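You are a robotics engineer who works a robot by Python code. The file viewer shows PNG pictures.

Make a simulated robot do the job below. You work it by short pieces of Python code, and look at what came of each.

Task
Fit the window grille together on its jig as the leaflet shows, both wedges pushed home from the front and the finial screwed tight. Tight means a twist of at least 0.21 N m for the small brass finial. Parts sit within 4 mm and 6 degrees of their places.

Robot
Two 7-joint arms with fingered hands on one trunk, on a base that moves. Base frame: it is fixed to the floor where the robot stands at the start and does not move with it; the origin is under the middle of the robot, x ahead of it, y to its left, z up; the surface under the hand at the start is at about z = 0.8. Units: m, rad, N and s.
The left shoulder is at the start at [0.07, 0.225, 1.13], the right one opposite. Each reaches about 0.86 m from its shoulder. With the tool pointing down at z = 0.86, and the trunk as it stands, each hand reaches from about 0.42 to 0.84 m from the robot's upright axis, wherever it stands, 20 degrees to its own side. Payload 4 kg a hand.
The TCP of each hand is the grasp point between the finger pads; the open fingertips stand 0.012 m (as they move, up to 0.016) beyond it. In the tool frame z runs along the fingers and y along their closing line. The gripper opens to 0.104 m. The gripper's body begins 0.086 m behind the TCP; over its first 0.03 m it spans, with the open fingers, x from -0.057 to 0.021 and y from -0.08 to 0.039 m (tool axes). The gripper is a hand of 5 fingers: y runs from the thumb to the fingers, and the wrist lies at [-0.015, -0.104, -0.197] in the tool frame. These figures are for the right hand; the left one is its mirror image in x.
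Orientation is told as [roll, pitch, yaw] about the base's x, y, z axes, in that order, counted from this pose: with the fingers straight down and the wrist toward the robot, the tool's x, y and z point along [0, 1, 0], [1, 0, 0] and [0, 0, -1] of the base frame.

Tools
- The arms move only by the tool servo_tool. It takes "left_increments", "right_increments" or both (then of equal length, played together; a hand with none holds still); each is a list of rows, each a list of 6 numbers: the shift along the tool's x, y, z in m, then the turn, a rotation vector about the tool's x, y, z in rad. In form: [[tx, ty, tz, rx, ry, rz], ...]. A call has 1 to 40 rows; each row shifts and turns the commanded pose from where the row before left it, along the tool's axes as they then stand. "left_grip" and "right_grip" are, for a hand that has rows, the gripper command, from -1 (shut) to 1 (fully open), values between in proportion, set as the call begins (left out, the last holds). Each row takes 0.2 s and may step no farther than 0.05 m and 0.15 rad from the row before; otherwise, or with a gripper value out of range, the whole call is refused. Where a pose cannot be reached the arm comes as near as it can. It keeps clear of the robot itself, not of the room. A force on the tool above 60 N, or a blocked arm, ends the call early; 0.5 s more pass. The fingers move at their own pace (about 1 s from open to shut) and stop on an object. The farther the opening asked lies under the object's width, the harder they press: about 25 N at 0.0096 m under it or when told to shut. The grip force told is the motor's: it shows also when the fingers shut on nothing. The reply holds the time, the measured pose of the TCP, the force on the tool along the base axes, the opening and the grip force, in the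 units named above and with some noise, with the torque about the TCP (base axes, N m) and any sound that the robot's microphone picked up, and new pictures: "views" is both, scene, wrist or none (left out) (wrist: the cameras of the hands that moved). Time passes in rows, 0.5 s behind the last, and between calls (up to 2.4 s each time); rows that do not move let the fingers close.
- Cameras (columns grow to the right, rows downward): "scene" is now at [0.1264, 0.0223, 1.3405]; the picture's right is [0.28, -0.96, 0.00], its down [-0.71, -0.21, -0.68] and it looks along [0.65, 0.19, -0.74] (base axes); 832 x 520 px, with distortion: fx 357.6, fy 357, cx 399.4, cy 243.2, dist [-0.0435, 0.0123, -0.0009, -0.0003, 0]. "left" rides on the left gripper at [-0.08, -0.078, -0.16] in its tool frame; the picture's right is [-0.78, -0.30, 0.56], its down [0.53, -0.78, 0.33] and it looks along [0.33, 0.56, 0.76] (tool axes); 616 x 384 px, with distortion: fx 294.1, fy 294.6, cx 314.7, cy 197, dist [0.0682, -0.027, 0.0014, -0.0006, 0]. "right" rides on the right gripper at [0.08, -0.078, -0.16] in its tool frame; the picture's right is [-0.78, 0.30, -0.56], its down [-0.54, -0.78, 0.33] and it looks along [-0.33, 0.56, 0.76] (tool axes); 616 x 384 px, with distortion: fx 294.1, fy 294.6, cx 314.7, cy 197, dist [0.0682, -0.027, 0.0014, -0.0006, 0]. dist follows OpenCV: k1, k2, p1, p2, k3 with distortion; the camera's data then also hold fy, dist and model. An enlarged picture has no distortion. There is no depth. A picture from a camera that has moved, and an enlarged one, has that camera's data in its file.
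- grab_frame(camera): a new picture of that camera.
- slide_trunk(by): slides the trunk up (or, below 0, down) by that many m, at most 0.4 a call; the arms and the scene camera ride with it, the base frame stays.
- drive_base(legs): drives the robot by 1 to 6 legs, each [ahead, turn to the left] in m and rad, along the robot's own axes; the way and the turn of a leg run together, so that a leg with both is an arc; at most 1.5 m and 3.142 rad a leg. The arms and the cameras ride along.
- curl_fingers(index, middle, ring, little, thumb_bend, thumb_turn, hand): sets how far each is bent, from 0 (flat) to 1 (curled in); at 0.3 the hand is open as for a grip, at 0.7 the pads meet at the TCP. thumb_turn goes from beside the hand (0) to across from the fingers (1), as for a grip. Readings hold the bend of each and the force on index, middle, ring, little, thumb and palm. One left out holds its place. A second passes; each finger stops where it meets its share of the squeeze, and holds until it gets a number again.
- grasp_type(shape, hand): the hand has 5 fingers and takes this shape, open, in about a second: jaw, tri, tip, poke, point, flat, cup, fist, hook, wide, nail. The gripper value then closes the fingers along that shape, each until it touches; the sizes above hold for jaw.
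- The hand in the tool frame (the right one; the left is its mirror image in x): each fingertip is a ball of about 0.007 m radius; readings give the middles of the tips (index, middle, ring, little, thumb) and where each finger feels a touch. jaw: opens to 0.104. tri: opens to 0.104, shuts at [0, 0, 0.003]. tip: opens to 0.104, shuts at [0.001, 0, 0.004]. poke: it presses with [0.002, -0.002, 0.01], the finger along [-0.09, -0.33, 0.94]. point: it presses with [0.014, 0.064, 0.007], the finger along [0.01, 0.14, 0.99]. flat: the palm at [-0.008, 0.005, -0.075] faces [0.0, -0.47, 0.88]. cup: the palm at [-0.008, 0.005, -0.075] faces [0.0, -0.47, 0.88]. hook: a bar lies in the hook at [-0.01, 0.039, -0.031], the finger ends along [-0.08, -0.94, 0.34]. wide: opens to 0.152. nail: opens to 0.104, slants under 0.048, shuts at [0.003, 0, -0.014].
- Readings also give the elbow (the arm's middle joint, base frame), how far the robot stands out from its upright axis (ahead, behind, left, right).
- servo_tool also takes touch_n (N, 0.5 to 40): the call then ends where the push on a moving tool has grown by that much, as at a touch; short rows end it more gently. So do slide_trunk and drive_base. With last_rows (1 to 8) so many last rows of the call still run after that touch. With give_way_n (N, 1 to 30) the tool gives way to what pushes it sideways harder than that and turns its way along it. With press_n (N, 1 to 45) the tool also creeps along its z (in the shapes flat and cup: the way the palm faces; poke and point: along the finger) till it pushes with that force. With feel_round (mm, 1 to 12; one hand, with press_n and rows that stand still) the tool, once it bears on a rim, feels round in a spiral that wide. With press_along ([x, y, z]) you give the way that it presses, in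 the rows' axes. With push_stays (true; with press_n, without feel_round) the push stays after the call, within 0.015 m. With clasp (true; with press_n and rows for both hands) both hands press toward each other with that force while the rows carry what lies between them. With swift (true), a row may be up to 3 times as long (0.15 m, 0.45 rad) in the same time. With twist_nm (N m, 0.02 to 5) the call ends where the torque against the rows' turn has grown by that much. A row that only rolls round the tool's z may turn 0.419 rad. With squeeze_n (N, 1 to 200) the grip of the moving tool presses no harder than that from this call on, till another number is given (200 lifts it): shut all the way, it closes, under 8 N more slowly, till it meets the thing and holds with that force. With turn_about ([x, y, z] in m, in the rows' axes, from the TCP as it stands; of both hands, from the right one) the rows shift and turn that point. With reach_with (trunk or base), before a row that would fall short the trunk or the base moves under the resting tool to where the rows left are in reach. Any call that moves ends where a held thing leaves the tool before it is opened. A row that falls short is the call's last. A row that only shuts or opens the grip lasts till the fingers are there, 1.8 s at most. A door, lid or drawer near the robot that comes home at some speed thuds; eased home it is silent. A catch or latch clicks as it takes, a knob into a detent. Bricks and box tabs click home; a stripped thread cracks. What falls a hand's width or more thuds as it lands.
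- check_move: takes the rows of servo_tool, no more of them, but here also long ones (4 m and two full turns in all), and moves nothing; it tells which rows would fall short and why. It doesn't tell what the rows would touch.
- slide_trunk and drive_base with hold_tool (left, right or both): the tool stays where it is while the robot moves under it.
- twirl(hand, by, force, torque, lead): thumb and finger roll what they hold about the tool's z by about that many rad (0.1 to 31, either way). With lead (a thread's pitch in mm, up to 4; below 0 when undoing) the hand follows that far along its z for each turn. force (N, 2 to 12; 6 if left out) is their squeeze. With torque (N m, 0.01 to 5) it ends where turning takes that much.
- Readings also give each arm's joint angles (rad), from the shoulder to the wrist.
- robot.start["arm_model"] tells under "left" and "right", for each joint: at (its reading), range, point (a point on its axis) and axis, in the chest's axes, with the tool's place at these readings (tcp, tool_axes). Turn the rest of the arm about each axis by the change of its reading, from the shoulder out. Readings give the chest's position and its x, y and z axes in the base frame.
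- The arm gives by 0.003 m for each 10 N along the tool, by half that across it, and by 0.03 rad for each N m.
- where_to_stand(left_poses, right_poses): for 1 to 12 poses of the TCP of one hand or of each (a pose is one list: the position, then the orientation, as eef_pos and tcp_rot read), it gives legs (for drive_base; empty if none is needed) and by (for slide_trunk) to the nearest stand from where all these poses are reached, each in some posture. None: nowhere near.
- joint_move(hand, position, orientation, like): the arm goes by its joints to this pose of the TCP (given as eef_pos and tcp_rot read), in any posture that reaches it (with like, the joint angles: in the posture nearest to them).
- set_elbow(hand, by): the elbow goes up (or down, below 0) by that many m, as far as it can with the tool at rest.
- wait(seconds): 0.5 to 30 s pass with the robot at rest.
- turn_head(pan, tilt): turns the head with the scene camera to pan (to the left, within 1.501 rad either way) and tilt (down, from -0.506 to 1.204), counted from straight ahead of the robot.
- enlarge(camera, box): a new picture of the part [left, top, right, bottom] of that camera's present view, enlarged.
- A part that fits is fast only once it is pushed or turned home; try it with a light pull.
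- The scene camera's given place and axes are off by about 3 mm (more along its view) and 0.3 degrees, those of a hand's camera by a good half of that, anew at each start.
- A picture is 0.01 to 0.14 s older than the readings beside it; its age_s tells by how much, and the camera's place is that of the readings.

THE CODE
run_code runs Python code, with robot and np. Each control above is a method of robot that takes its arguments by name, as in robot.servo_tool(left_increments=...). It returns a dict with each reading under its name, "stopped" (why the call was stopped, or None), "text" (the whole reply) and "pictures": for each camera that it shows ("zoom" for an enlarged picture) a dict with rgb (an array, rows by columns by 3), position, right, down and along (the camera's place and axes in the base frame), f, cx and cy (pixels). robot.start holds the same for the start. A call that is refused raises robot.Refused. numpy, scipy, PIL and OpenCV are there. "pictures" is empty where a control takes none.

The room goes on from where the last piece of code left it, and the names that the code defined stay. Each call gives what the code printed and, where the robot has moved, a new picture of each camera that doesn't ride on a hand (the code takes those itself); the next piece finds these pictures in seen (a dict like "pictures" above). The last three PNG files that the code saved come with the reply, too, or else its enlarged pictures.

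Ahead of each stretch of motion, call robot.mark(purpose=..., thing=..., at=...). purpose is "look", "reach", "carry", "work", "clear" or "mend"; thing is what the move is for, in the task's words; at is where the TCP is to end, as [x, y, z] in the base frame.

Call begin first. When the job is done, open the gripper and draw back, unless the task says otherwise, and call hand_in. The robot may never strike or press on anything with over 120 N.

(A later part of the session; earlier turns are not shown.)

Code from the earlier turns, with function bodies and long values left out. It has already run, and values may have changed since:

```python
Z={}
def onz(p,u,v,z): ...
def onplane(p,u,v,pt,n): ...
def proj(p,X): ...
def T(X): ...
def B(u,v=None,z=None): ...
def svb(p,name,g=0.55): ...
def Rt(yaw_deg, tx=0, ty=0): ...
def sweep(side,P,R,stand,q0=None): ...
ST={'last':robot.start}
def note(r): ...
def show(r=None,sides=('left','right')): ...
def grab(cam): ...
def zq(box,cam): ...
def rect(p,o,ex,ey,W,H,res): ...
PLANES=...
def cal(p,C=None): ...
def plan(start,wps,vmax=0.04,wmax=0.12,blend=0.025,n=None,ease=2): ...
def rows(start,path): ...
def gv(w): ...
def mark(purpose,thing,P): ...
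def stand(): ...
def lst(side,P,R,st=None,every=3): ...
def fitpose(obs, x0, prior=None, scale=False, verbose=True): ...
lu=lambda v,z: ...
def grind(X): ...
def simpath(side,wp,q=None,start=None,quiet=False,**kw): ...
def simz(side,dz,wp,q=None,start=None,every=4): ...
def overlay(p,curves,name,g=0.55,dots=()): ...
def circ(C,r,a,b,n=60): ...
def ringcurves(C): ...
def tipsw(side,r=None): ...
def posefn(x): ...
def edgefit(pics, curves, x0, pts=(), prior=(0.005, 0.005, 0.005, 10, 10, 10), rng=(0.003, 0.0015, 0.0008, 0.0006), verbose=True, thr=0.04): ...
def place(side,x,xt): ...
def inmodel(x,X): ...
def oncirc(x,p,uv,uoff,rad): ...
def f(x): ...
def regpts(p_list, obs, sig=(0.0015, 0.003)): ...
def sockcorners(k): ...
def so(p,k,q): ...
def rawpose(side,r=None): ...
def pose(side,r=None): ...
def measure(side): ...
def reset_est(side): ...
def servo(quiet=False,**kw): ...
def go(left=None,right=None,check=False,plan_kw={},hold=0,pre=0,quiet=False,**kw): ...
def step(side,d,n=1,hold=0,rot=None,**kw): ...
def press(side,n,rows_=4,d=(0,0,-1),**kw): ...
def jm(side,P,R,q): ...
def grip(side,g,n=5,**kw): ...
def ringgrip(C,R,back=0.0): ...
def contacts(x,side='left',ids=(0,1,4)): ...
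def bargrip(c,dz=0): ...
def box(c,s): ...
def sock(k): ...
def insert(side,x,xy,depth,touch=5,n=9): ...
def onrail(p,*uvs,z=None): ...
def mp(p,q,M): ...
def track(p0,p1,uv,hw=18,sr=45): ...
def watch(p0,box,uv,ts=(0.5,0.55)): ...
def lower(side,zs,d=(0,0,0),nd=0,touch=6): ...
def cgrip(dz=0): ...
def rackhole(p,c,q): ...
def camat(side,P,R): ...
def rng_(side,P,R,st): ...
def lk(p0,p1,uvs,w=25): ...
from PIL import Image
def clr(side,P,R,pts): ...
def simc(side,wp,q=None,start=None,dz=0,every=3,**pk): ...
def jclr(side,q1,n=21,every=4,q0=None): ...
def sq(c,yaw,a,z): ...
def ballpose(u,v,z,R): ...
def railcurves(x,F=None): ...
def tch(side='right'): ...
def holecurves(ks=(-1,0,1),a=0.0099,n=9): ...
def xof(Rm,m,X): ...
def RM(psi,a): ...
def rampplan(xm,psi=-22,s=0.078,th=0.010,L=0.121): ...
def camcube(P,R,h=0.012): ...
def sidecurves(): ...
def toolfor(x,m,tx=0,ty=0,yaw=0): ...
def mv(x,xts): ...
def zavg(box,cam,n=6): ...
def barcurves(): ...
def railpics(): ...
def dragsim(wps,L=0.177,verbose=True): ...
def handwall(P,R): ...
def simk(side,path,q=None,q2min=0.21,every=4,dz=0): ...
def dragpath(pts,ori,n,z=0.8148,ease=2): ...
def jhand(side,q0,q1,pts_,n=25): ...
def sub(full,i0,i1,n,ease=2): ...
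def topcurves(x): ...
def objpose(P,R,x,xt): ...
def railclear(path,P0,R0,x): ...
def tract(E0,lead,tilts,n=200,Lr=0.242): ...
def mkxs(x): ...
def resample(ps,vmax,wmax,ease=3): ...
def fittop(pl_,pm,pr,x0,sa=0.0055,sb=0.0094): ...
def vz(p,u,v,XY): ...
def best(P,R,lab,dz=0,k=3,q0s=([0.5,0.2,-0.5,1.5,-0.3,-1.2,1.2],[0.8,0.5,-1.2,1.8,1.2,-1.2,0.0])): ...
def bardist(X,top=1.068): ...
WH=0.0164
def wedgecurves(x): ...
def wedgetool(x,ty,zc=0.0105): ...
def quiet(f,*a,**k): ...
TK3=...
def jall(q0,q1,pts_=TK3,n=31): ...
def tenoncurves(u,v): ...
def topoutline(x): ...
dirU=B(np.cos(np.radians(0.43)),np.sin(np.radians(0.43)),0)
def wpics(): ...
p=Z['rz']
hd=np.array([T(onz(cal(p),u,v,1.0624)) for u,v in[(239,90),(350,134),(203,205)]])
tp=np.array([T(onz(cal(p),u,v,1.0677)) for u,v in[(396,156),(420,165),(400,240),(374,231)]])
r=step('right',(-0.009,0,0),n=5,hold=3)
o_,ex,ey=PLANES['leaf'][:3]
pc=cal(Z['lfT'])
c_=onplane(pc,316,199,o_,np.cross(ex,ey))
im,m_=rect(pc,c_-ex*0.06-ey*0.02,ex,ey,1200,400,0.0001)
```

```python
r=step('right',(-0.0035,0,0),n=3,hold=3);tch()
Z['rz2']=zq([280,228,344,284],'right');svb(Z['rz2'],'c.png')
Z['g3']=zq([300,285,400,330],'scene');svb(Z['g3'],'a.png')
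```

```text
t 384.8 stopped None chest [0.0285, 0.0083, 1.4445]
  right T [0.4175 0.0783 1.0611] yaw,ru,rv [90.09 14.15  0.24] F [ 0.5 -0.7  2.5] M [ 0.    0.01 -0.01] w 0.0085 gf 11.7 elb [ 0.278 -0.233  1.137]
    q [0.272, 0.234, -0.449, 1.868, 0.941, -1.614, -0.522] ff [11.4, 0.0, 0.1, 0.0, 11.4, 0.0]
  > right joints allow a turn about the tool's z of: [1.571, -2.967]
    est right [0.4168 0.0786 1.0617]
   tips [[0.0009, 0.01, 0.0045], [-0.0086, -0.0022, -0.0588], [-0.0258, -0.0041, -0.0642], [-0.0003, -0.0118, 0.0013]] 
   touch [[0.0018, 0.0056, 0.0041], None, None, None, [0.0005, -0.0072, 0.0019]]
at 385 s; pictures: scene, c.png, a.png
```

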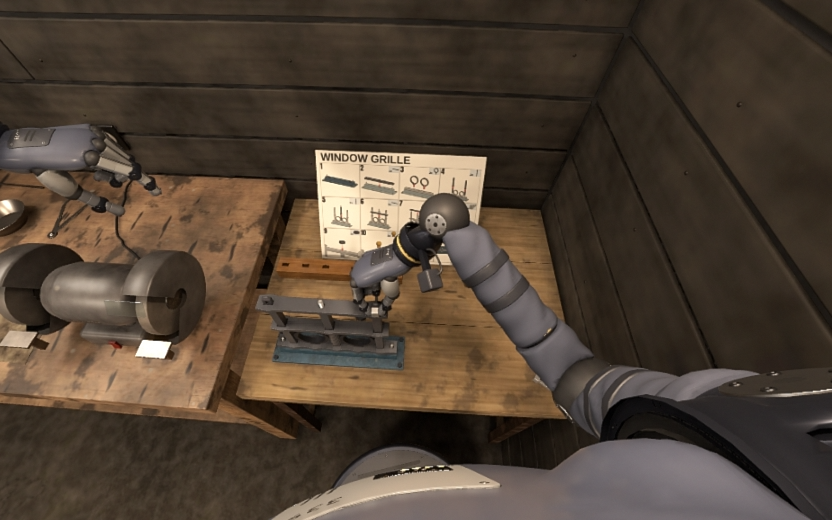

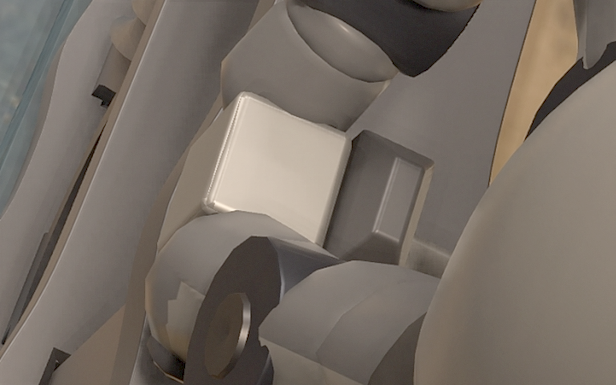

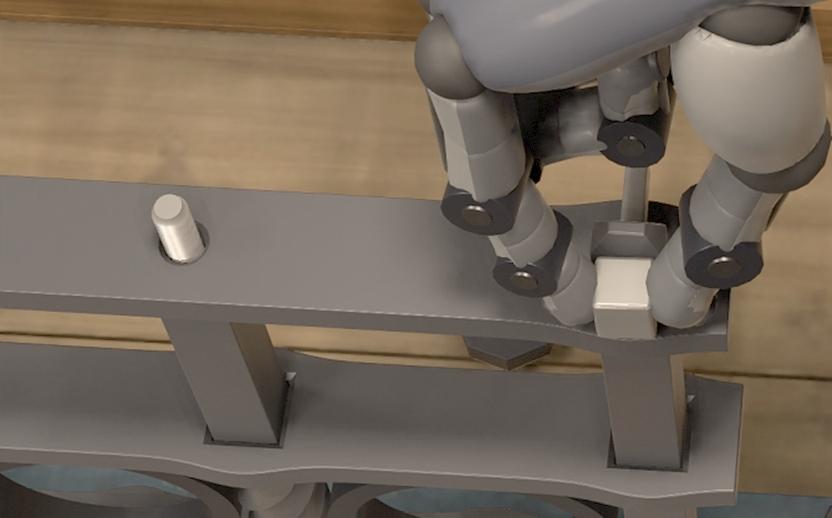

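```python
r=step('right',(0.0035,0,0.0003),n=3,hold=1);
mark('clear','wedge',pose('right')[0]+B(-0.05,-0.03,0.02))
r=grip('right',gv(0.028),3);tch()
Z['rz2']=zq([280,228,344,284],'right');svb(Z['rz2'],'c.png')
Z['g3']=zq([300,285,400,330],'scene');svb(Z['g3'],'a.png')
print('stud',T(onz(cal(Z['g3']),172,198,1.064)))
svb(Z['wd2'],'b.png')
```

```text
t 385.7 stopped None chest [0.0281, 0.0084, 1.4445]
  right T [0.4204 0.0798 1.062 ] yaw,ru,rv [90.06 14.38  0.35] F [-0.9  0.6  0.6] M [ 0.01  0.02 -0.02] w 0.0081 gf 12.3 elb [ 0.282 -0.232  1.138]
    q [0.279, 0.234, -0.447, 1.859, 0.946, -1.616, -0.525] ff [11.0, 0.0, 0.0, 0.0, 10.7, 0.0]
  > right joints allow a turn about the tool's z of: [1.571, -2.967]
    est right [0.4201 0.0788 1.0621]
t 387.3 stopped None chest [0.0285, 0.0084, 1.4445]
  right T [0.4208 0.0797 1.0618] yaw,ru,rv [89.97 14.21  0.24] F [ 0.1 -0.4 -0.3] M [0.03 0.01 0.03] w 0.0275 gf 0.1 elb [ 0.282 -0.232  1.138]
    q [0.279, 0.234, -0.447, 1.859, 0.944, -1.616, -0.525] ff [0.0, 0.1, 0.0, 0.1, 0.0, 0.1]
  > right joints allow a turn about the tool's z of: [1.571, -2.967]
    est right [0.4201 0.0788 1.0621]
   tips [[0.0001, 0.0225, 0.0039], [-0.0082, -0.0039, -0.0479], [-0.0249, -0.0071, -0.0559], [0.0001, -0.0216, 0.0027]] 
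   touch None
stud [0.4288 0.178  1.064 ]
at 387 s; pictures: scene, c.png, a.png, b.png
```

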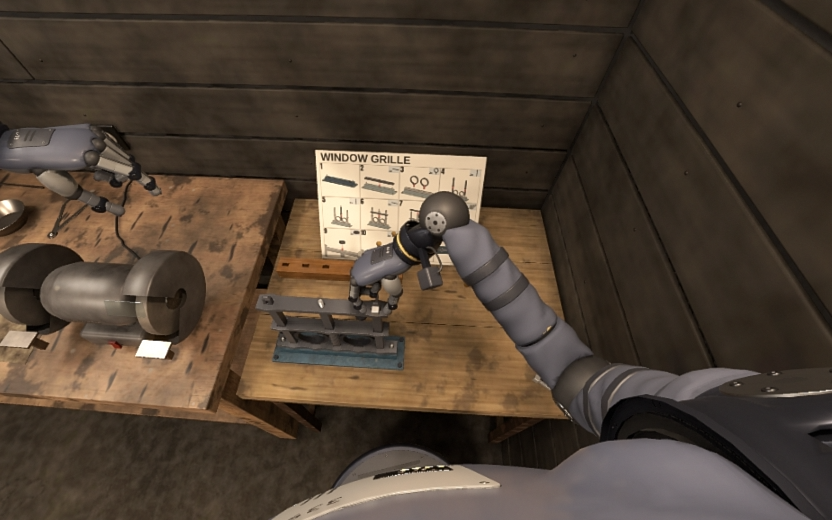

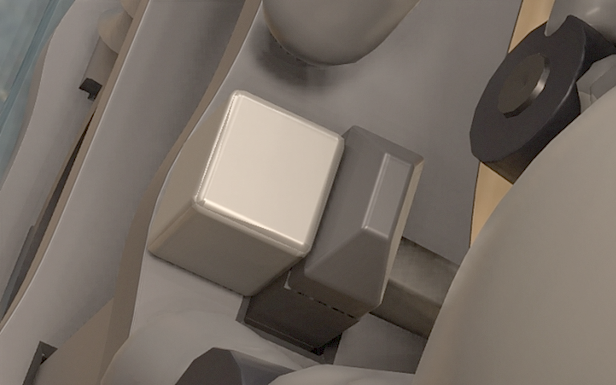

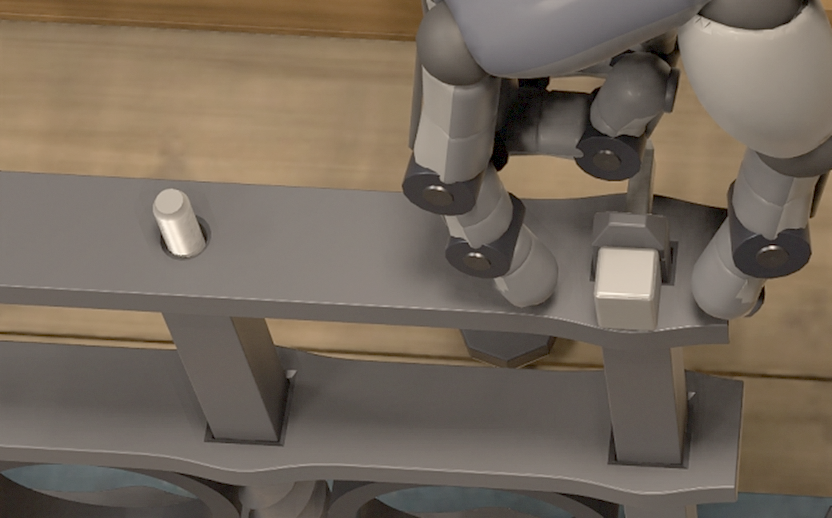

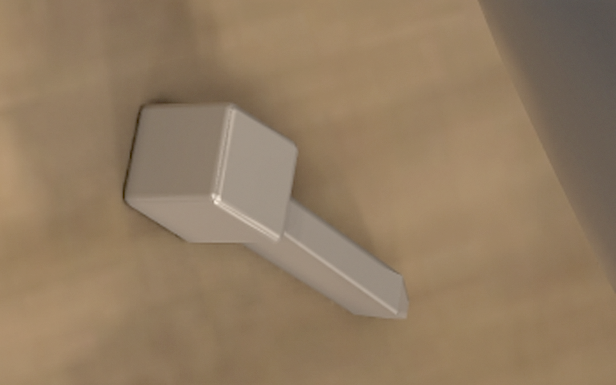

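```python
h_,w_=0.006,0.0063
obs=[(Z['wd2s'],334,156,(-h_,w_,WH)),(Z['wd2s'],400,202,(h_,w_,WH)),(Z['wd2s'],366,262,(h_,-w_,WH)),(Z['wd2s'],301,216,(-h_,-w_,WH)),(Z['wd2s'],539,351,(h_+0.028,0.0022,0.0077)),(Z['wd2s'],529,376,(h_+0.028,-0.0022,0.0077)),
     (Z['wd2'],232,102,(-h_,w_,WH)),(Z['wd2'],299,147,(h_,w_,WH)),(Z['wd2'],281,242,(h_,-w_,WH)),(Z['wd2'],213,201,(-h_,-w_,WH))]
xw2,F=fitpose(obs,[0.3865,-0.283,0.8012,0,0,-123],prior=[0.01,0.01,0.0003,0.05,0.05,20])
for ty in (-15,-22,-30,-36):
    Pg,Rg=wedgetool(xw2,ty,zc=0.0115);o=[x for x in sweep('right',Pg,Rg,stand(),q0=[-0.4,0.12,-0.04,1.6,-0.7,-1.16,1.1]) if x[2][2]<1.25]
    m,q,e_=min(o,key=lambda x:abs(x[1][1]-0.21));print(ty,'pick',round(m,2),q.round(2),e_.round(3))
    Pi,Ri=wedgetool([0.38,0.278,1.05,0,0,0.43],ty,zc=0.0115);o=sweep('right',Pi,Ri,stand(),q0=[0.86,0.1,-1.34,1.58,0.81,-1.05,0.08]);m,q,e_=max(o,key=lambda x:x[0]);print('     ins',round(m,2),q.round(2),e_.round(3))
```

```text
pose [   0.3848   -0.2821    0.8021    0.0018   -0.0001 -123.5471] sd [0.0002 0.0003 0.0003 0.05   0.05   0.4222]
 res mm [0.47 0.32 1.14 1.1  0.15 0.15 0.88 1.2  0.54 0.57]
-15 pick 0.62 [-0.46  0.22 -0.09  1.66 -0.59 -1.11  1.22] [ 0.06  -0.298  1.147]
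     ins 0.48 [ 1.03  0.08 -1.61  1.7   0.55 -1.04  0.39] [ 0.433 -0.123  1.273]
-22 pick 0.6 [-0.4   0.19 -0.12  1.61 -0.65 -1.22  1.17] [ 0.074 -0.285  1.138]
     ins 0.46 [ 0.95  0.06 -1.59  1.73  0.37 -1.13  0.36] [ 0.418 -0.121  1.252]
-30 pick 0.62 [-0.31  0.24 -0.23  1.53 -0.66 -1.39  1.18] [ 0.104 -0.288  1.132]
     ins 0.44 [ 0.85  0.04 -1.57  1.75  0.17 -1.22  0.3 ] [ 0.397 -0.119  1.227]
-36 pick 0.55 [-0.25  0.21 -0.26  1.46 -0.7  -1.46  1.14] [ 0.118 -0.276  1.127]
     ins 0.42 [ 0.76  0.02 -1.54  1.75  0.01 -1.26  0.22] [ 0.375 -0.119  1.205]
at 387 s; pictures: none, as the robot has not moved
```

```python
xw2[2]=0.8012
Pg,Rg=wedgetool(xw2,-30,zc=0.0115);Pa=Pg+B(0.01,0.015,0.05)
P,R=pose('right');wa=[(P+B(-0.006,0,0.02),R),(B(0.395,0.03,1.09),Rt(80,0,10))]
pl=plan((P,R),wa,vmax=0.02,blend=0.006);q1=simk('right',pl,every=0)
TK4=np.vstack([TK3[3:],[[0,0.03,0.011],[0,-0.03,0.011]]]);print(np.round([min(bardist(p+r_@k) for k in TK4) for p,r_ in pl],3))
o=[x for x in sweep('right',Pa,Rg,stand(),q0=[-0.4,0.12,-0.04,1.6,-0.7,-1.16,1.1]) if x[2][2]<1.25];m,qa,e_=min(o,key=lambda x:abs(x[1][1]-0.08));print(qa.round(2),e_,jall(q1,qa,TK4));jclr('right',qa,q0=q1,every=3);jhand('right',q1,qa,TK4)
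```

```text
min cam,wrist,fore,wall,margin,handwall [0.173 0.055 0.163 0.015 0.335 0.346] n 6 q [ 0.11  0.33 -0.35  2.18  0.86 -1.61 -0.36]
[0.011 0.022 0.02  0.023 0.027 0.03 ]
[-0.35  0.08 -0.08  1.71 -0.77 -1.41  0.95] [ 0.0786 -0.2469  1.1283] [0.064 0.072 0.143 0.015 0.014 0.866 0.395]
   [0.395 0.03  1.09 ] cam 0.219 wrist 0.092 fore 0.216 wall 0.015 z [-0.17  0.03 -0.98]
   [0.423 0.005 1.045] cam 0.185 wrist 0.073 fore 0.195 wall 0.020 z [-0.23 -0.03 -0.97]
   [ 0.441 -0.03   0.999] cam 0.134 wrist 0.076 fore 0.175 wall 0.025 z [-0.28 -0.07 -0.96]
   [ 0.448 -0.075  0.957] cam 0.089 wrist 0.101 fore 0.159 wall 0.030 z [-0.32 -0.11 -0.94]
   [ 0.445 -0.126  0.92 ] cam 0.066 wrist 0.135 fore 0.148 wall 0.035 z [-0.33 -0.16 -0.93]
   [ 0.432 -0.18   0.891] cam 0.075 wrist 0.144 fore 0.143 wall 0.040 z [-0.32 -0.24 -0.92]
   [ 0.412 -0.234  0.873] cam 0.104 wrist 0.151 fore 0.150 wall 0.044 z [-0.3  -0.34 -0.89]
 min [0.064 0.072 0.143 0.015]
hand: bars, leaflet, wall [0.013 0.223 0.072]
at 387 s; pictures: none, as the robot has not moved
```

```python
wa=[(P+B(-0.006,0,0.02),R),(B(0.392,0.04,1.095),Rt(72,0,6))]
pl=plan((P,R),wa,vmax=0.02,blend=0.006);q1=simk('right',pl,every=0);print(jall(q1,qa,TK4))
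mark('reach','wedge',Pg)
r=go(right=wa,plan_kw=dict(vmax=0.02,blend=0.006))
d=jall(np.array(r['right_joint angles']),qa,TK4);print(d)
if min(d[:5])>0.011:
    r=jm('right',Pa,Rg,qa)
    Z['a']=grab('right');pc=cal(Z['a']);uv=proj(pc,posefn(xw2)([0.012,0,0.008]));print(uv)
    Z['wa']=zq([uv[0]-48,uv[1]-30,uv[0]+48,uv[1]+30],'right');overlay(Z['wa'],wedgecurves(xw2),'a.png');svb(Z['a'],'b.png')
    Z['g4']=zq([350,285,410,325],'scene');svb(Z['g4'],'c.png')
```

```text
min cam,wrist,fore,wall,margin,handwall [0.173 0.056 0.163 0.021 0.247 0.351] n 6 q [ 0.07  0.31 -0.4   2.27  0.67 -1.58 -0.23]
[0.061 0.072 0.14  0.021 0.011 0.866 0.392]
t 388.9 stopped None chest [0.0285, 0.0083, 1.4445]
  right T [0.3925 0.0387 1.0939] yaw,ru,rv [71.95  5.79 -0.29] F [ 0.3 -1.2 -0.1] M [ 0.01 -0.   -0.04] w 0.0275 gf 0.1 elb [ 0.224 -0.277  1.131]
    q [0.061, 0.316, -0.401, 2.271, 0.67, -1.567, -0.229] ff [0.0, 0.0, 0.0, 0.1, 0.0, 0.0]
  > right joints allow a turn about the tool's z of: [1.396, -3.665]
    est right [0.392  0.0397 1.0948]
[0.061 0.073 0.141 0.018 0.012 0.866 0.392]
t 391.2 stopped None chest [0.0285, 0.0084, 1.4444]
  right T [ 0.398  -0.2663  0.8654] yaw,ru,rv [-33.73 -29.74  -0.  ] F [0.  0.5 0.4] M [-0.01  0.02  0.  ] w 0.0276 gf 0.1 elb [ 0.105 -0.297  1.135]
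    q [-0.309, 0.274, -0.272, 1.71, -0.616, -1.543, 1.108] ff [0.0, 0.1, 0.0, 0.0, 0.1, 0.0]
[264.2962 270.3783]
at 391 s; pictures: scene, a.png, b.png, c.png
```

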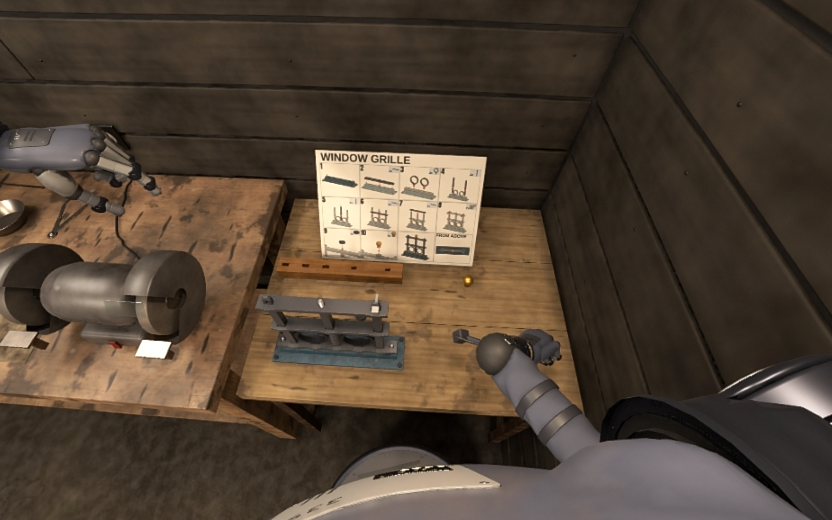

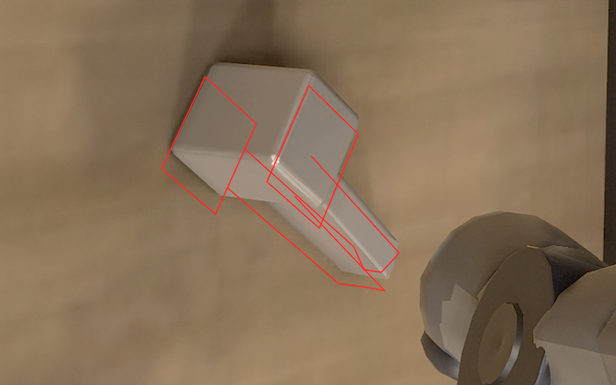

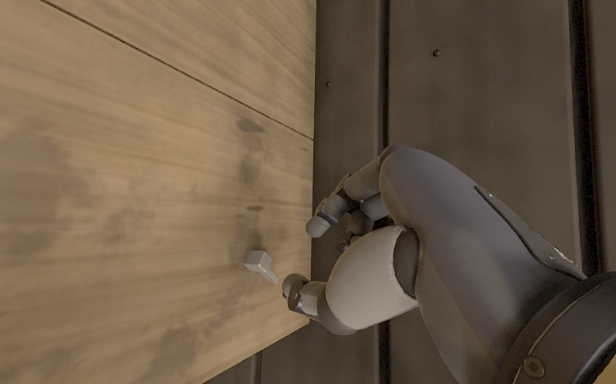

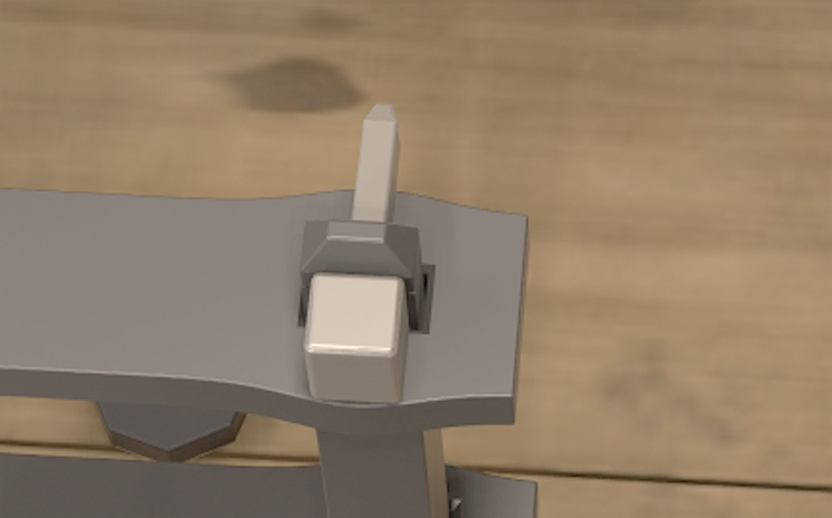

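```python
print(ST['last']['stands out'])
obs=[(Z['wa'],312,69,(-h_,w_,WH)),(Z['wa'],360,118,(h_,w_,WH)),(Z['wa'],322,210,(h_,-w_,WH)),(Z['wa'],272,161,(-h_,-w_,WH)),(Z['wa'],214,63,(-h_,w_,0)),(Z['wa'],170,151,(-h_,-w_,0)),(Z['wa'],391,278,(h_+0.032,-0.0012,0.003))]
xw2b,F=fitpose(obs,xw2,prior=[0.01,0.01,0.0001,0.05,0.05,3])
xw2[:2]=0.7*xw2b[:2]+0.3*xw2[:2];xw2[5]=0.5*(xw2[5]+xw2b[5])
Pg,Rg=wedgetool(xw2,-30,zc=0.0115);Pg=Pg-Rg@[0,0.001,0];print(T(Pg))
o=lst('right',*pose('right'),every=1) if False else None
for m,q,e_ in sorted(sweep('right',*pose('right'),stand(),q0=ST['last']['right_joint angles']),key=lambda x:x[1][2]):
    if -0.45<q[2]<0.3: print('  m%.2f'%m,q.round(2),e_.round(4))
simc('right',[(Pg+[0,0,0.02],Rg),(Pg,Rg)],every=0)
```

```text
[0.59, 0.27, 0.576, 0.395]
pose [   0.3867   -0.2831    0.8012   -0.0094   -0.0052 -124.1228] sd [0.0001 0.0002 0.0001 0.0518 0.0503 0.3343]
 res mm [0.33 0.42 0.29 0.26 0.49 0.31 1.75]
[ 0.3871 -0.2813  0.8157]
  m0.38 [-0.25  0.42 -0.42  1.71 -0.48 -1.62  1.24] [ 0.1387 -0.3332  1.1446]
  m0.42 [-0.28  0.35 -0.34  1.71 -0.55 -1.58  1.18] [ 0.1232 -0.3172  1.1393]
  m0.47 [-0.31  0.28 -0.27  1.71 -0.61 -1.54  1.11] [ 0.1087 -0.2992  1.1348]
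  m0.47 [-0.31  0.28 -0.27  1.71 -0.61 -1.54  1.11] [ 0.1087 -0.2992  1.1348]
  m0.52 [-0.33  0.2  -0.19  1.71 -0.67 -1.49  1.04] [ 0.0957 -0.2793  1.1312]
  m0.53 [-0.34  0.12 -0.12  1.71 -0.73 -1.44  0.98] [ 0.0844 -0.2578  1.1287]
  m0.45 [-0.34  0.04 -0.04  1.71 -0.79 -1.38  0.92] [ 0.0751 -0.2349  1.1275]
  m0.37 [-0.34 -0.04  0.03  1.71 -0.85 -1.32  0.86] [ 0.068  -0.2111  1.1274]
  m0.29 [-0.34 -0.12  0.11  1.71 -0.9  -1.25  0.8 ] [ 0.0632 -0.1866  1.1286]
  m0.21 [-0.33 -0.2   0.19  1.71 -0.95 -1.18  0.75] [ 0.0608 -0.1618  1.131 ]
  m0.13 [-0.31 -0.27  0.26  1.71 -1.   -1.11  0.69] [ 0.0609 -0.1372  1.1346]
 min cam,wrist,fore,wall,margin [ 0.13   0.166  0.165 -0.005  0.5  ] n 3 q [-0.3   0.27 -0.28  1.53 -0.63 -1.41  1.21]
at 391 s; pictures: none, as the robot has not moved
```

```python
mark('reach','wedge',Pg)
r=note(robot.set_elbow(hand='right',by=-0.007));show(r,['right'])
r=go(right=[(Pg+[0,0,0.022],Rg),(Pg,Rg)],plan_kw=dict(vmax=0.016,blend=0.006,ease=2),right_grip=gv(0.024),squeeze_n=12);tch()
Z['wa']=zq([270,215,382,305],'right');overlay(Z['wa'],wedgecurves(xw2),'a.png',dots=[(X,0.0063) for X in tipsw('right')[[0,4]]])
print(inmodel(xw2,tipsw('right')[[0,4]]))
```

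```text
t 391.9 stopped None chest [0.0281, 0.0087, 1.4449]
  right T [ 0.3977 -0.2661  0.8657] yaw,ru,rv [-33.76 -29.74  -0.07] F [ 0.   0.  -0.4] M [-0.03  0.05 -0.02] w 0.0276 gf 0.1 elb [ 0.102 -0.291  1.135]
    q [-0.316, 0.244, -0.241, 1.709, -0.641, -1.522, 1.08] ff [0.0, 0.1, 0.1, 0.0, 0.0, 0.0]
t 393.4 stopped None chest [0.0285, 0.0081, 1.4449]
  right T [ 0.3855 -0.2822  0.8168] yaw,ru,rv [-33.73 -30.31   0.  ] F [-0.1  0.  -0.3] M [ 0.    0.01 -0.03] w 0.0231 gf 0.0 elb [ 0.104 -0.287  1.13 ]
    q [-0.305, 0.236, -0.243, 1.529, -0.661, -1.395, 1.176] ff [0.1, 0.0, 0.0, 0.0, 0.0, 0.1]
  > right joints allow a turn about the tool's z of: [2.269, -4.363]
    est right [ 0.3863 -0.2815  0.8164]
   tips [[-0.0003, 0.0195, 0.0037], [-0.0084, -0.0041, -0.047], [-0.0253, -0.0076, -0.0549], [-0.0009, -0.02, 0.0028]] 
   touch None
[[ 0.002   0.0186  0.0126]
 [ 0.0021 -0.0209  0.0136]]
at 393 s; pictures: scene, a.png
```

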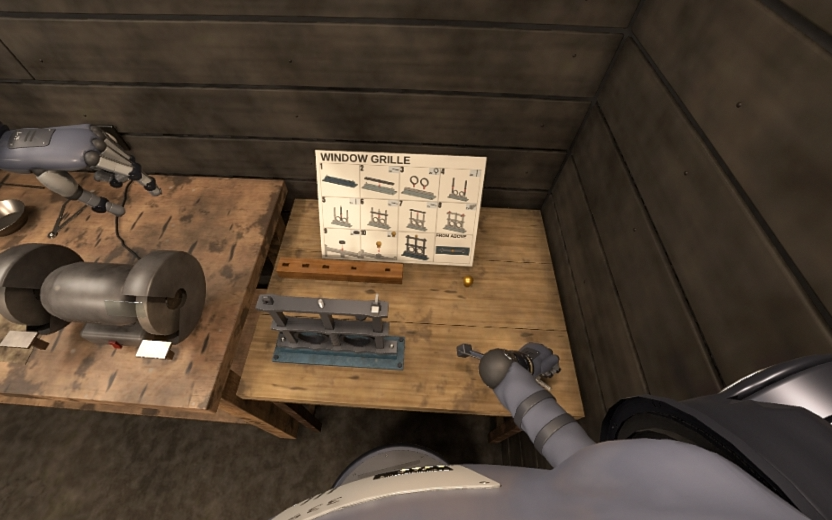

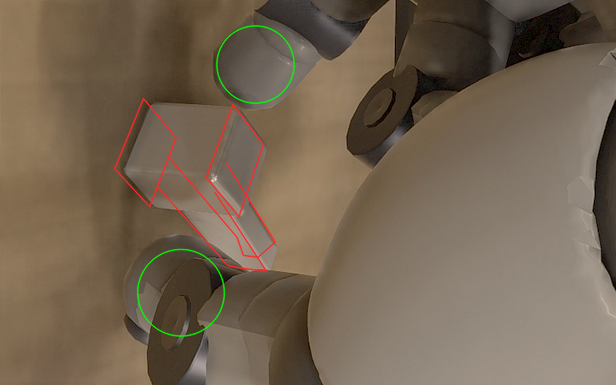

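```python
dd=T(posefn(xw2)([-0.0013,0.0007,-0.0015])-posefn(xw2)([0,0,0]))
r=step('right',dd,n=2,quiet=True)
r=grip('right',-1,5,squeeze_n=12);tch()
Z['wb']=zq([270,215,382,305],'right');overlay(Z['wb'],wedgecurves(xw2),'a.png')
print(contacts(xw2,'right',(0,4)))
```

```text
t 395.8 stopped None chest [0.0282, 0.0083, 1.4449]
  right T [ 0.3859 -0.28    0.815 ] yaw,ru,rv [-33.73 -30.31   0.  ] F [-0.3  0.4  1.1] M [0.03 0.02 0.  ] w 0.0055 gf 12.1 elb [ 0.104 -0.287  1.132]
    q [-0.3, 0.234, -0.243, 1.518, -0.661, -1.389, 1.178] ff [11.7, 0.2, 0.0, 0.1, 11.9, 0.0]
  > right joints allow a turn about the tool's z of: [2.269, -4.363]
    est right [ 0.387  -0.2808  0.815 ]
   tips [[0.0006, 0.0096, 0.0039], [-0.008, -0.0032, -0.0572], [-0.0255, -0.0059, -0.0642], [0.0008, -0.0141, 0.0028]] 
   touch [[0.0016, 0.004, 0.0044], None, None, None, [-0.0003, -0.0083, 0.0032]]
[[-0.0013  0.0037  0.0092]
 [-0.0003 -0.0086  0.0112]]
at 396 s; pictures: scene, a.png
```

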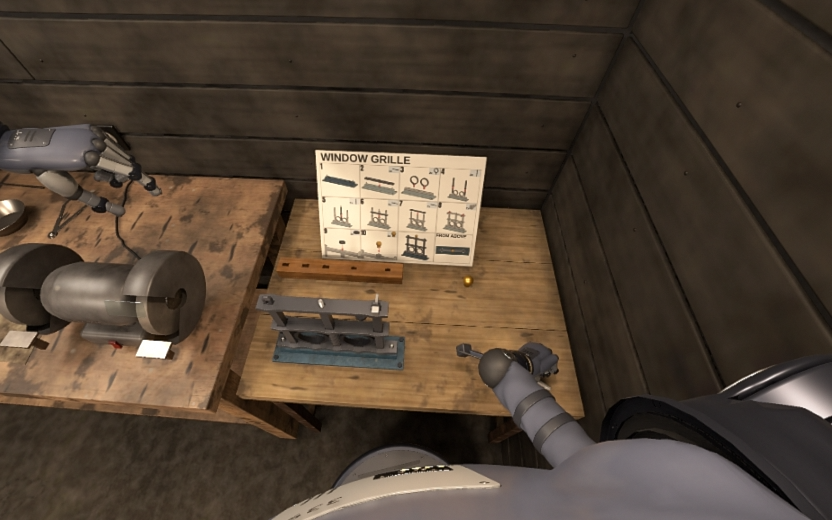

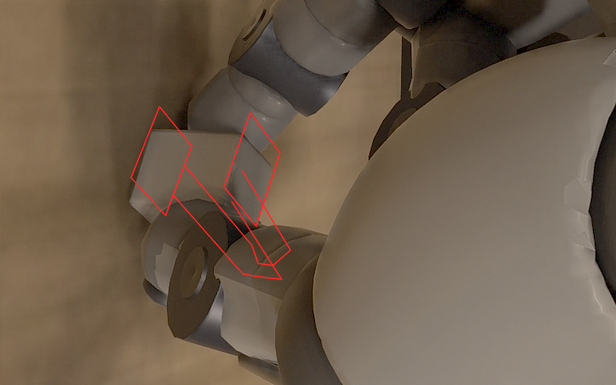

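```python
xwg=xw2.copy();xwg[:2]=T(posefn(xw2)([0,-0.0025,0]))[:2]
P0,R0_=pose('right');WT=R0_.T@(posefn(xwg)([0.039,0,0.002])-P0);print(WT)
TK3[2]=WT
wl=[(P0+B(0.003,0.005,0.015),R0_),(P0+B(0.02,0.04,0.045),R0_)];q1=simk('right',plan((P0,R0_),wl),every=0);simc('right',wl,every=0)
Pi,Ri=place('right',xwg,[0.362,0.275,1.056,0,0,0.43]);print(T(Pi))
O=best(Pi,Ri,'ins',k=1,q0s=([0.85,0.04,-1.57,1.75,0.17,-1.22,0.3],))
for m,q,e_ in O[::4]:
    if m>0.15: print('   ',q.round(2),e_.round(2),jall(q1,q))
res=[]
for u_ in (0.35,0.40):
  for v_ in (-0.02,0.03,0.08):
    for yw in (60,85):
        Pm,Rm=B(u_,v_,1.085),Rt(yw,0,-25)
        o=sweep('right',Pm,Rm,stand(),q0=[0.1,0.2,-0.5,2.1,0.2,-1.5,0.0])
        for m,q,e_ in o[::2]:
            if m>0.1 and -0.27<e_[1] and e_[2]<1.3 and q[1]>0.05:
                d=jall(q1,q,n=15);res.append((min(d[0],d[1],d[2],d[4]),m,u_,v_,yw,q.round(2),d))
res.sort(key=lambda x:-x[0])
for x in res[:10]: print(round(x[0],3),round(x[1],2),*x[2:])
```

```text
[-0.0296 -0.0022  0.0309]
 min cam,wrist,fore,wall,margin,handwall [0.098 0.132 0.13  0.008 0.454 0.063] n 4 q [-0.25  0.21 -0.29  1.64 -0.66 -1.55  1.09]
 min cam,wrist,fore,wall,margin [0.098 0.132 0.13  0.008 0.466] n 4 q [-0.25  0.19 -0.27  1.64 -0.68 -1.54  1.08]
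[0.3598 0.2772 1.0698]
ins 26
    m0.01 [ 1.76 -0.39 -2.37  1.79  0.46 -0.91  1.45] [0.405 0.022 1.486]
    [ 1.48 -0.18 -2.14  1.79  0.4  -1.07  1.06] [ 0.45 -0.03  1.4 ] [-0.02  -0.008  0.032  0.021  0.006  0.86   0.328]
    [ 1.17 -0.03 -1.88  1.79  0.29 -1.19  0.68] [ 0.44 -0.08  1.31] [-0.021 -0.013  0.032  0.021  0.     0.86   0.36 ]
    [ 0.84  0.02 -1.58  1.79  0.15 -1.27  0.32] [ 0.39 -0.11  1.22] [-0.021 -0.024  0.033  0.021  0.     0.86   0.361]
    [ 0.59 -0.   -1.36  1.79  0.03 -1.29  0.04] [ 0.33 -0.12  1.17] [-0.018 -0.036  0.035  0.021  0.     0.86   0.361]
    [ 0.27 -0.12 -1.09  1.79 -0.14 -1.27 -0.33] [ 0.24 -0.11  1.13] [ 0.004 -0.042  0.039  0.021  0.     0.86   0.361]
0.02 0.13 0.4 0.03 60 [-0.16  0.19 -0.66  2.38 -0.26 -1.44 -0.27] [0.036 0.055 0.103 0.021 0.02  0.86  0.4  ]
0.019 0.11 0.4 0.03 85 [-0.2   0.2  -0.43  2.4   0.23 -1.38 -0.8 ] [0.051 0.061 0.116 0.021 0.019 0.86  0.4  ]
0.016 0.13 0.35 0.08 85 [-0.26  0.08 -0.65  2.39 -0.04 -1.37 -0.74] [0.046 0.033 0.101 0.021 0.016 0.86  0.35 ]
0.004 0.12 0.35 0.08 85 [-0.13  0.22 -0.76  2.39 -0.02 -1.38 -0.54] [0.039 0.032 0.1   0.021 0.004 0.86  0.35 ]
0.001 0.19 0.35 0.08 60 [-0.19  0.07 -0.88  2.32 -0.49 -1.47 -0.19] [0.035 0.029 0.09  0.021 0.001 0.86  0.35 ]
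0.001 0.19 0.35 0.08 60 [ 0.21  0.31 -1.18  2.32 -0.32 -1.66  0.24] [0.004 0.025 0.081 0.021 0.001 0.86  0.35 ]
0.0 0.19 0.35 0.08 60 [-0.04  0.18 -0.99  2.32 -0.43 -1.56 -0.02] [0.023 0.028 0.086 0.021 0.    0.86  0.35 ]
0.0 0.19 0.35 0.08 60 [ 0.04  0.23 -1.05  2.32 -0.4  -1.6   0.07] [0.016 0.028 0.084 0.021 0.    0.86  0.35 ]
0.0 0.25 0.4 0.08 60 [ 0.06  0.2  -0.88  2.26 -0.28 -1.53 -0.05] [0.014 0.024 0.086 0.021 0.    0.86  0.4  ]
0.0 0.25 0.4 0.08 60 [-0.07  0.07 -0.76  2.26 -0.34 -1.47 -0.24] [0.022 0.022 0.087 0.021 0.    0.86  0.4  ]
at 396 s; pictures: none, as the robot has not moved
```

```python
xhov=[0.372,0.2778,1.0505,0,0,0.43];Pi,Ri=place('right',xwg,xhov)
for u_,v_,z_,yw,ty in [(0.36,0.0,1.07,60,0),(0.37,0.0,1.06,60,-10),(0.36,-0.01,1.04,50,-5),(0.35,0.01,1.06,70,0),(0.36,-0.02,1.06,70,5)]:
    Pm,Rm=B(u_,v_,z_),Rt(yw,0,ty)
    o=[x for x in sweep('right',Pm,Rm,stand(),q0=[-0.16,0.18,-0.3,2.36,0.4,-1.6,-0.37]) if x[2][2]<1.3]
    if not o: print('none');continue
    m,qm,e_=min(o,key=lambda x:abs(x[1][1]-0.16));print(u_,v_,z_,yw,ty,'m%.2f'%m,qm.round(2),e_.round(3),jall(q1,qm))
    wp=[(B(0.345,0.09,1.08),Rt(80,0,-15)),(Pi+B(-0.015,-0.03,0.008),Ri),(Pi,Ri)];pl=plan((Pm,Rm),wp,vmax=0.03,blend=0.02);simk('right',pl,q=qm,every=0);print('    hand',round(min(min(bardist(p+r_@k) for k in TK3) for p,r_ in pl[:-2]),3))
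```

```text
0.36 0.0 1.07 60 0 m0.08 [-0.3   0.18 -0.29  2.44  0.32 -1.49 -0.33] [ 0.101 -0.267  1.128] [0.053 0.085 0.123 0.021 0.045 0.86  0.36 ]
 min cam,wrist,fore,wall,margin,handwall [0.189 0.086 0.121 0.02  0.082 0.319] n 13 q [ 0.59 -0.01 -1.34  1.75  0.03 -1.26  0.02]
    hand 0.015
0.37 0.0 1.06 60 -10 m0.09 [-0.33  0.19 -0.4   2.43  0.09 -1.39 -0.35] [ 0.091 -0.273  1.131] [0.054 0.077 0.12  0.021 0.04  0.86  0.37 ]
 min cam,wrist,fore,wall,margin,handwall [0.189 0.086 0.123 0.02  0.093 0.331] n 12 q [ 0.55 -0.02 -1.31  1.75  0.01 -1.26 -0.03]
    hand 0.016
0.36 -0.01 1.04 50 -5 m0.11 [-0.43  0.14 -0.35  2.41  0.04 -1.31 -0.25] [ 0.056 -0.266  1.139] [0.06  0.083 0.123 0.021 0.046 0.86  0.36 ]
 min cam,wrist,fore,wall,margin,handwall [0.189 0.086 0.123 0.012 0.109 0.312] n 14 q [ 0.55 -0.02 -1.31  1.75  0.01 -1.26 -0.03]
    hand 0.015
0.35 0.01 1.06 70 0 m0.12 [-0.3   0.13 -0.27  2.39  0.4  -1.53 -0.54] [ 0.096 -0.252  1.126] [0.054 0.074 0.121 0.021 0.038 0.86  0.35 ]
 min cam,wrist,fore,wall,margin,handwall [0.189 0.086 0.123 0.022 0.124 0.334] n 12 q [ 0.54 -0.02 -1.3   1.75  0.01 -1.26 -0.04]
    hand 0.015
0.36 -0.02 1.06 70 5 m0.15 [-0.28  0.17 -0.12  2.36  0.6  -1.58 -0.56] [ 0.107 -0.267  1.126] [0.063 0.097 0.128 0.021 0.059 0.86  0.36 ]
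 min cam,wrist,fore,wall,margin,handwall [0.189 0.086 0.122 0.018 0.13  0.301] n 13 q [ 0.56 -0.01 -1.32  1.75  0.02 -1.26 -0.02]
    hand 0.015
at 396 s; pictures: none, as the robot has not moved
```

```python
Pm,Rm=B(0.368,0.0,1.062),Rt(70,0,6)
o=[x for x in sweep('right',Pm,Rm,stand(),q0=[-0.16,0.18,-0.3,2.36,0.4,-1.6,-0.37]) if x[2][2]<1.3];m,qm,e_=min(o,key=lambda x:abs(x[1][1]-0.16));print(m,qm.round(2),e_)
mark('carry','wedge',place('right',xwg,[0.416,0.278,1.046,0,0,0.43])[0])
r=go(right=wl,plan_kw=dict(vmax=0.018,blend=0.006,ease=2));tch()
Z['wc']=zq([270,215,382,305],'right');svb(Z['wc'],'a.png')
d=jall(np.array(r['right_joint angles']),qm);print(d)
if min(d[0],d[1],d[2],d[4])>0.02 and r['right_width']>0.004:
    r=jm('right',Pm,Rm,qm);tch()
    wp=[(B(0.34,0.09,1.08),Rt(80,0,-12)),(Pi+B(-0.018,-0.03,0.008),Ri),(Pi,Ri)];pl=plan(pose('right'),wp,vmax=0.028,blend=0.02,ease=3);simk('right',pl,every=0);print('    hand',np.round([min(bardist(p+r_@k) for k in TK3) for p,r_ in pl],3))
    r=go(right=wp,plan_kw=dict(vmax=0.028,blend=0.02,ease=3));tch()
    Z['l']=grab('left');Z['s']=grab('scene');Z['a']=grab('right')
    c_=B(0.40,0.2778,1.053);ul=proj(cal(Z['l']),c_);us=proj(cal(Z['s']),c_);ur=proj(cal(Z['a']),c_);print(ul,us,ur)
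    Z['lz']=zq([ul[0]-56,ul[1]-35,ul[0]+56,ul[1]+35],'left');Z['sz']=zq([us[0]-40,us[1]-25,us[0]+40,us[1]+25],'scene');Z['rz']=zq([ur[0]-64,ur[1]-40,ur[0]+64,ur[1]+40],'right')
    cv=wedgecurves(xhov)+tenoncurves(0.4268,0.278)
    overlay(Z['lz'],cv,'b.png');overlay(Z['sz'],cv,'c.png');overlay(Z['rz'],cv,'a.png')
```

```text
0.1901669815402358 [-0.21  0.13 -0.16  2.32  0.57 -1.61 -0.53] [ 0.1223 -0.2474  1.1207]
t 397.4 stopped None chest [0.0288, 0.0081, 1.4448]
  right T [ 0.4071 -0.2407  0.86  ] yaw,ru,rv [-33.61 -30.31   0.  ] F [-0.  -0.4 -0.5] M [-0.02  0.03 -0.01] w 0.0054 gf 11.8 elb [ 0.122 -0.278  1.128]
    q [-0.243, 0.223, -0.305, 1.644, -0.651, -1.566, 1.107] ff [11.7, 0.0, 0.0, 0.1, 11.6, 0.0]
  > right joints allow a turn about the tool's z of: [2.269, -4.538]
    est right [ 0.407  -0.2409  0.86  ]
   tips [[0.0006, 0.0096, 0.0039], [-0.0074, -0.0033, -0.0578], [-0.0252, -0.005, -0.0647], [0.0003, -0.0125, 0.003]] 
   touch [[0.001, 0.0046, 0.0042], None, None, None, [-0.0002, -0.0086, 0.0029]]
[0.054 0.081 0.124 0.018 0.042 0.86  0.368]
t 400.4 stopped None chest [0.0282, 0.0082, 1.4447]
  right T [0.3678 0.001  1.0614] yaw,ru,rv [69.93  5.84 -0.12] F [ 0.1  0.7 -0.3] M [ 0.02 -0.03  0.02] w 0.0055 gf 12.2 elb [ 0.129 -0.262  1.12 ]
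    q [-0.208, 0.171, -0.19, 2.325, 0.588, -1.581, -0.494] ff [11.7, 0.1, 0.0, 0.0, 11.7, 0.0]
   tips [[0.0006, 0.0096, 0.0039], [-0.0074, -0.0033, -0.0578], [-0.0252, -0.005, -0.0647], [0.0003, -0.0125, 0.003]] 
   touch [[0.0005, 0.0051, 0.0036], None, None, None, [0.0011, -0.0084, 0.0033]]
 min cam,wrist,fore,wall,margin,handwall [0.189 0.086 0.122 0.025 0.16  0.318] n 14 q [ 0.56 -0.01 -1.32  1.75  0.02 -1.26 -0.02]
    hand [0.052 0.049 0.039 0.031 0.034 0.034 0.032 0.029 0.027 0.025 0.02  0.013 0.008 0.007]
t 403.6 stopped None chest [0.0281, 0.0086, 1.444]
  right T [0.3688 0.2794 1.064 ] yaw,ru,rv [ 90.64 -29.79   0.2 ] F [-0.2 -0.1  0.1] M [-0.01  0.01  0.02] w 0.0064 gf 12.0 elb [ 0.304 -0.123  1.157]
    q [0.48, -0.035, -1.243, 1.758, -0.012, -1.267, -0.11] ff [12.3, 0.0, 0.0, 0.1, 12.3, 0.1]
  > right joints allow a turn about the tool's z of: [0.524, -1.571]
    est right [0.369  0.2793 1.0645]
   tips [[0.0006, 0.0096, 0.0039], [-0.0074, -0.0033, -0.0578], [-0.0251, -0.0053, -0.0665], [0.0003, -0.0125, 0.003]] 
   touch [[0.0008, 0.0047, 0.0036], None, None, None, [-0.0003, -0.0078, 0.0025]]
[495.3349 237.4554] [263.5225 313.0821] [310.0778 274.7688]
at 404 s; pictures: scene, b.png, c.png, a.png
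```

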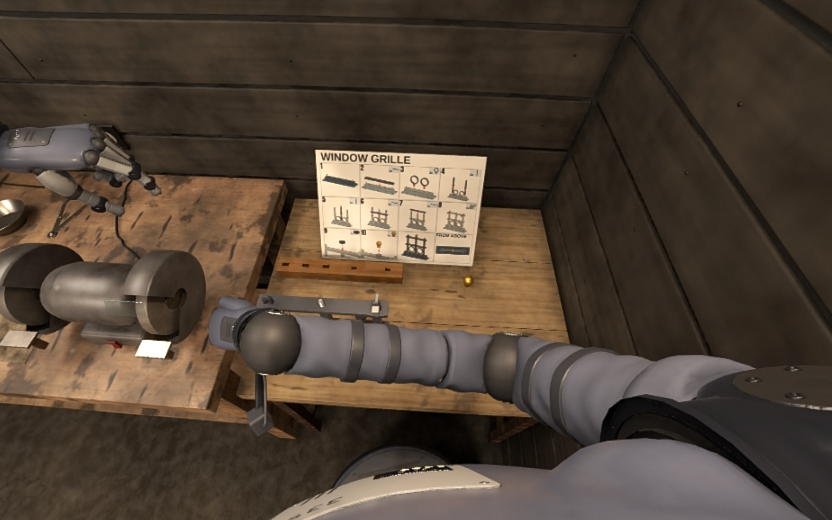

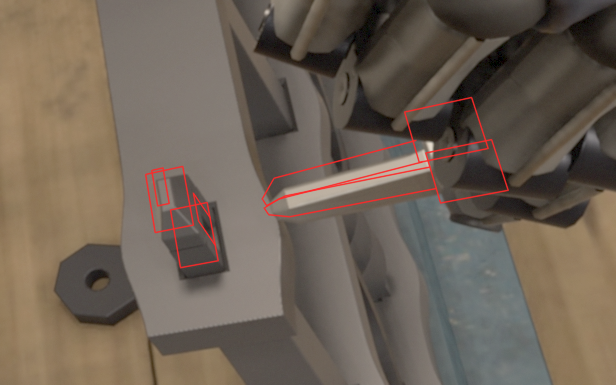

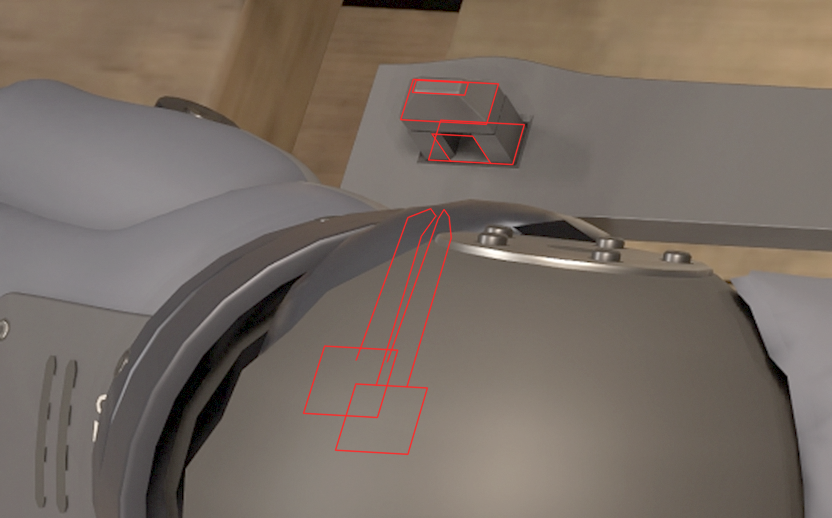

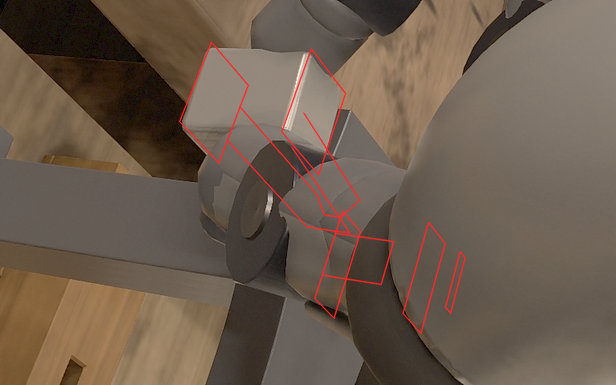

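```python
Z['lz']=zq([ul[0]-40,ul[1]-22,ul[0]+30,ul[1]+22],'left');Z['rz']=zq([280,236,326,268],'right')
svb(Z['lz'],'a.png');svb(Z['rz'],'b.png');print(T(cal(Z['lz'])['position']),T(cal(Z['rz'])['position']))
overlay(Z['lz'],cv,'c.png')
```

```text
[0.3426 0.5025 1.4037] [0.2194 0.1999 1.1655]
at 404 s; pictures: a.png, b.png, c.png
```

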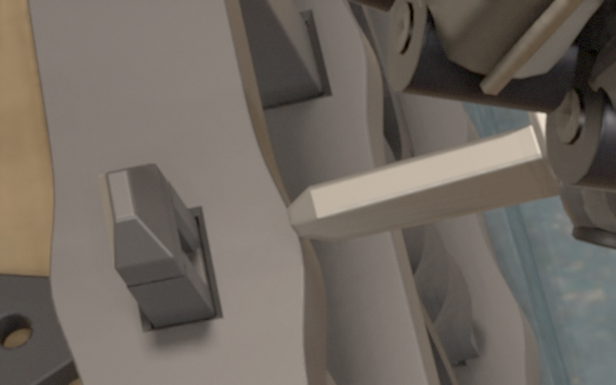

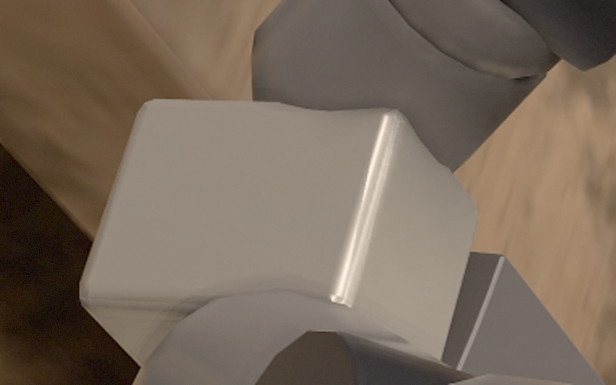

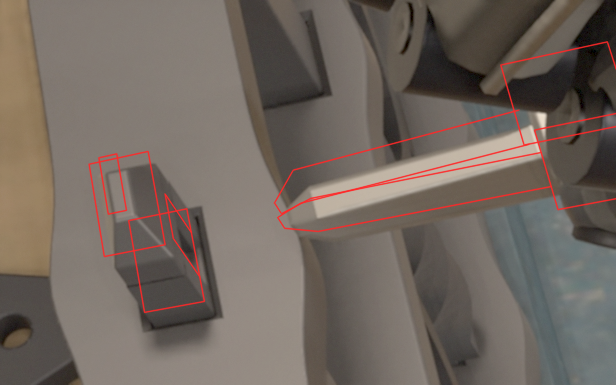

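```python
P,R=pose('right');dv=B(0,-0.0003,0)
path=[(P+dirU*0.003-[0,0,0.001]+dv,R),(P+dirU*0.006-[0,0,0.0025]+dv,R)]+[(P+dirU*s-[0,0,0.0034]+dv,R) for s in (0.010,0.013,0.016,0.019,0.023,0.027,0.031,0.035,0.038,0.041,0.043,0.045,0.047,0.049)]
mark('work','wedge',path[-1][0])
r=servo(right_increments=rows((P,R),path),touch_n=4);tch();print('moved',T(pose('right')[0]-P))
Z['lz2']=zq([ul[0]-62,ul[1]-28,ul[0]+18,ul[1]+22],'left');overlay(Z['lz2'],tenoncurves(0.4268,0.278),'a.png')
Z['g5']=zq([240,280,400,340],'scene');svb(Z['g5'],'b.png');Z['rz']=zq([270,215,382,305],'right');svb(Z['rz'],'c.png')
```

```text
t 407.1 stopped None chest [0.0282, 0.0085, 1.4446]
  right T [0.4183 0.2789 1.0614] yaw,ru,rv [ 90.5  -30.19  -0.2 ] F [-0.7  0.2  1.4] M [ 0.03 -0.02  0.  ] w 0.0065 gf 11.8 elb [ 0.338 -0.128  1.172]
    q [0.585, 0.01, -1.225, 1.679, 0.099, -1.178, -0.115] ff [12.6, 0.0, 0.0, 0.0, 12.3, 0.0]
  > right joints allow a turn about the tool's z of: [0.698, -1.571]
    est right [0.4183 0.2796 1.0616]
   tips [[0.0006, 0.0096, 0.0039], [-0.0074, -0.0033, -0.0578], [-0.0251, -0.0053, -0.0665], [0.0003, -0.0125, 0.003]] 
   touch [[0.0004, 0.0049, 0.005], None, None, None, [0.0001, -0.0087, 0.0032]]
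moved [ 0.0493  0.0003 -0.0029]
at 407 s; pictures: scene, a.png, b.png, c.png
```

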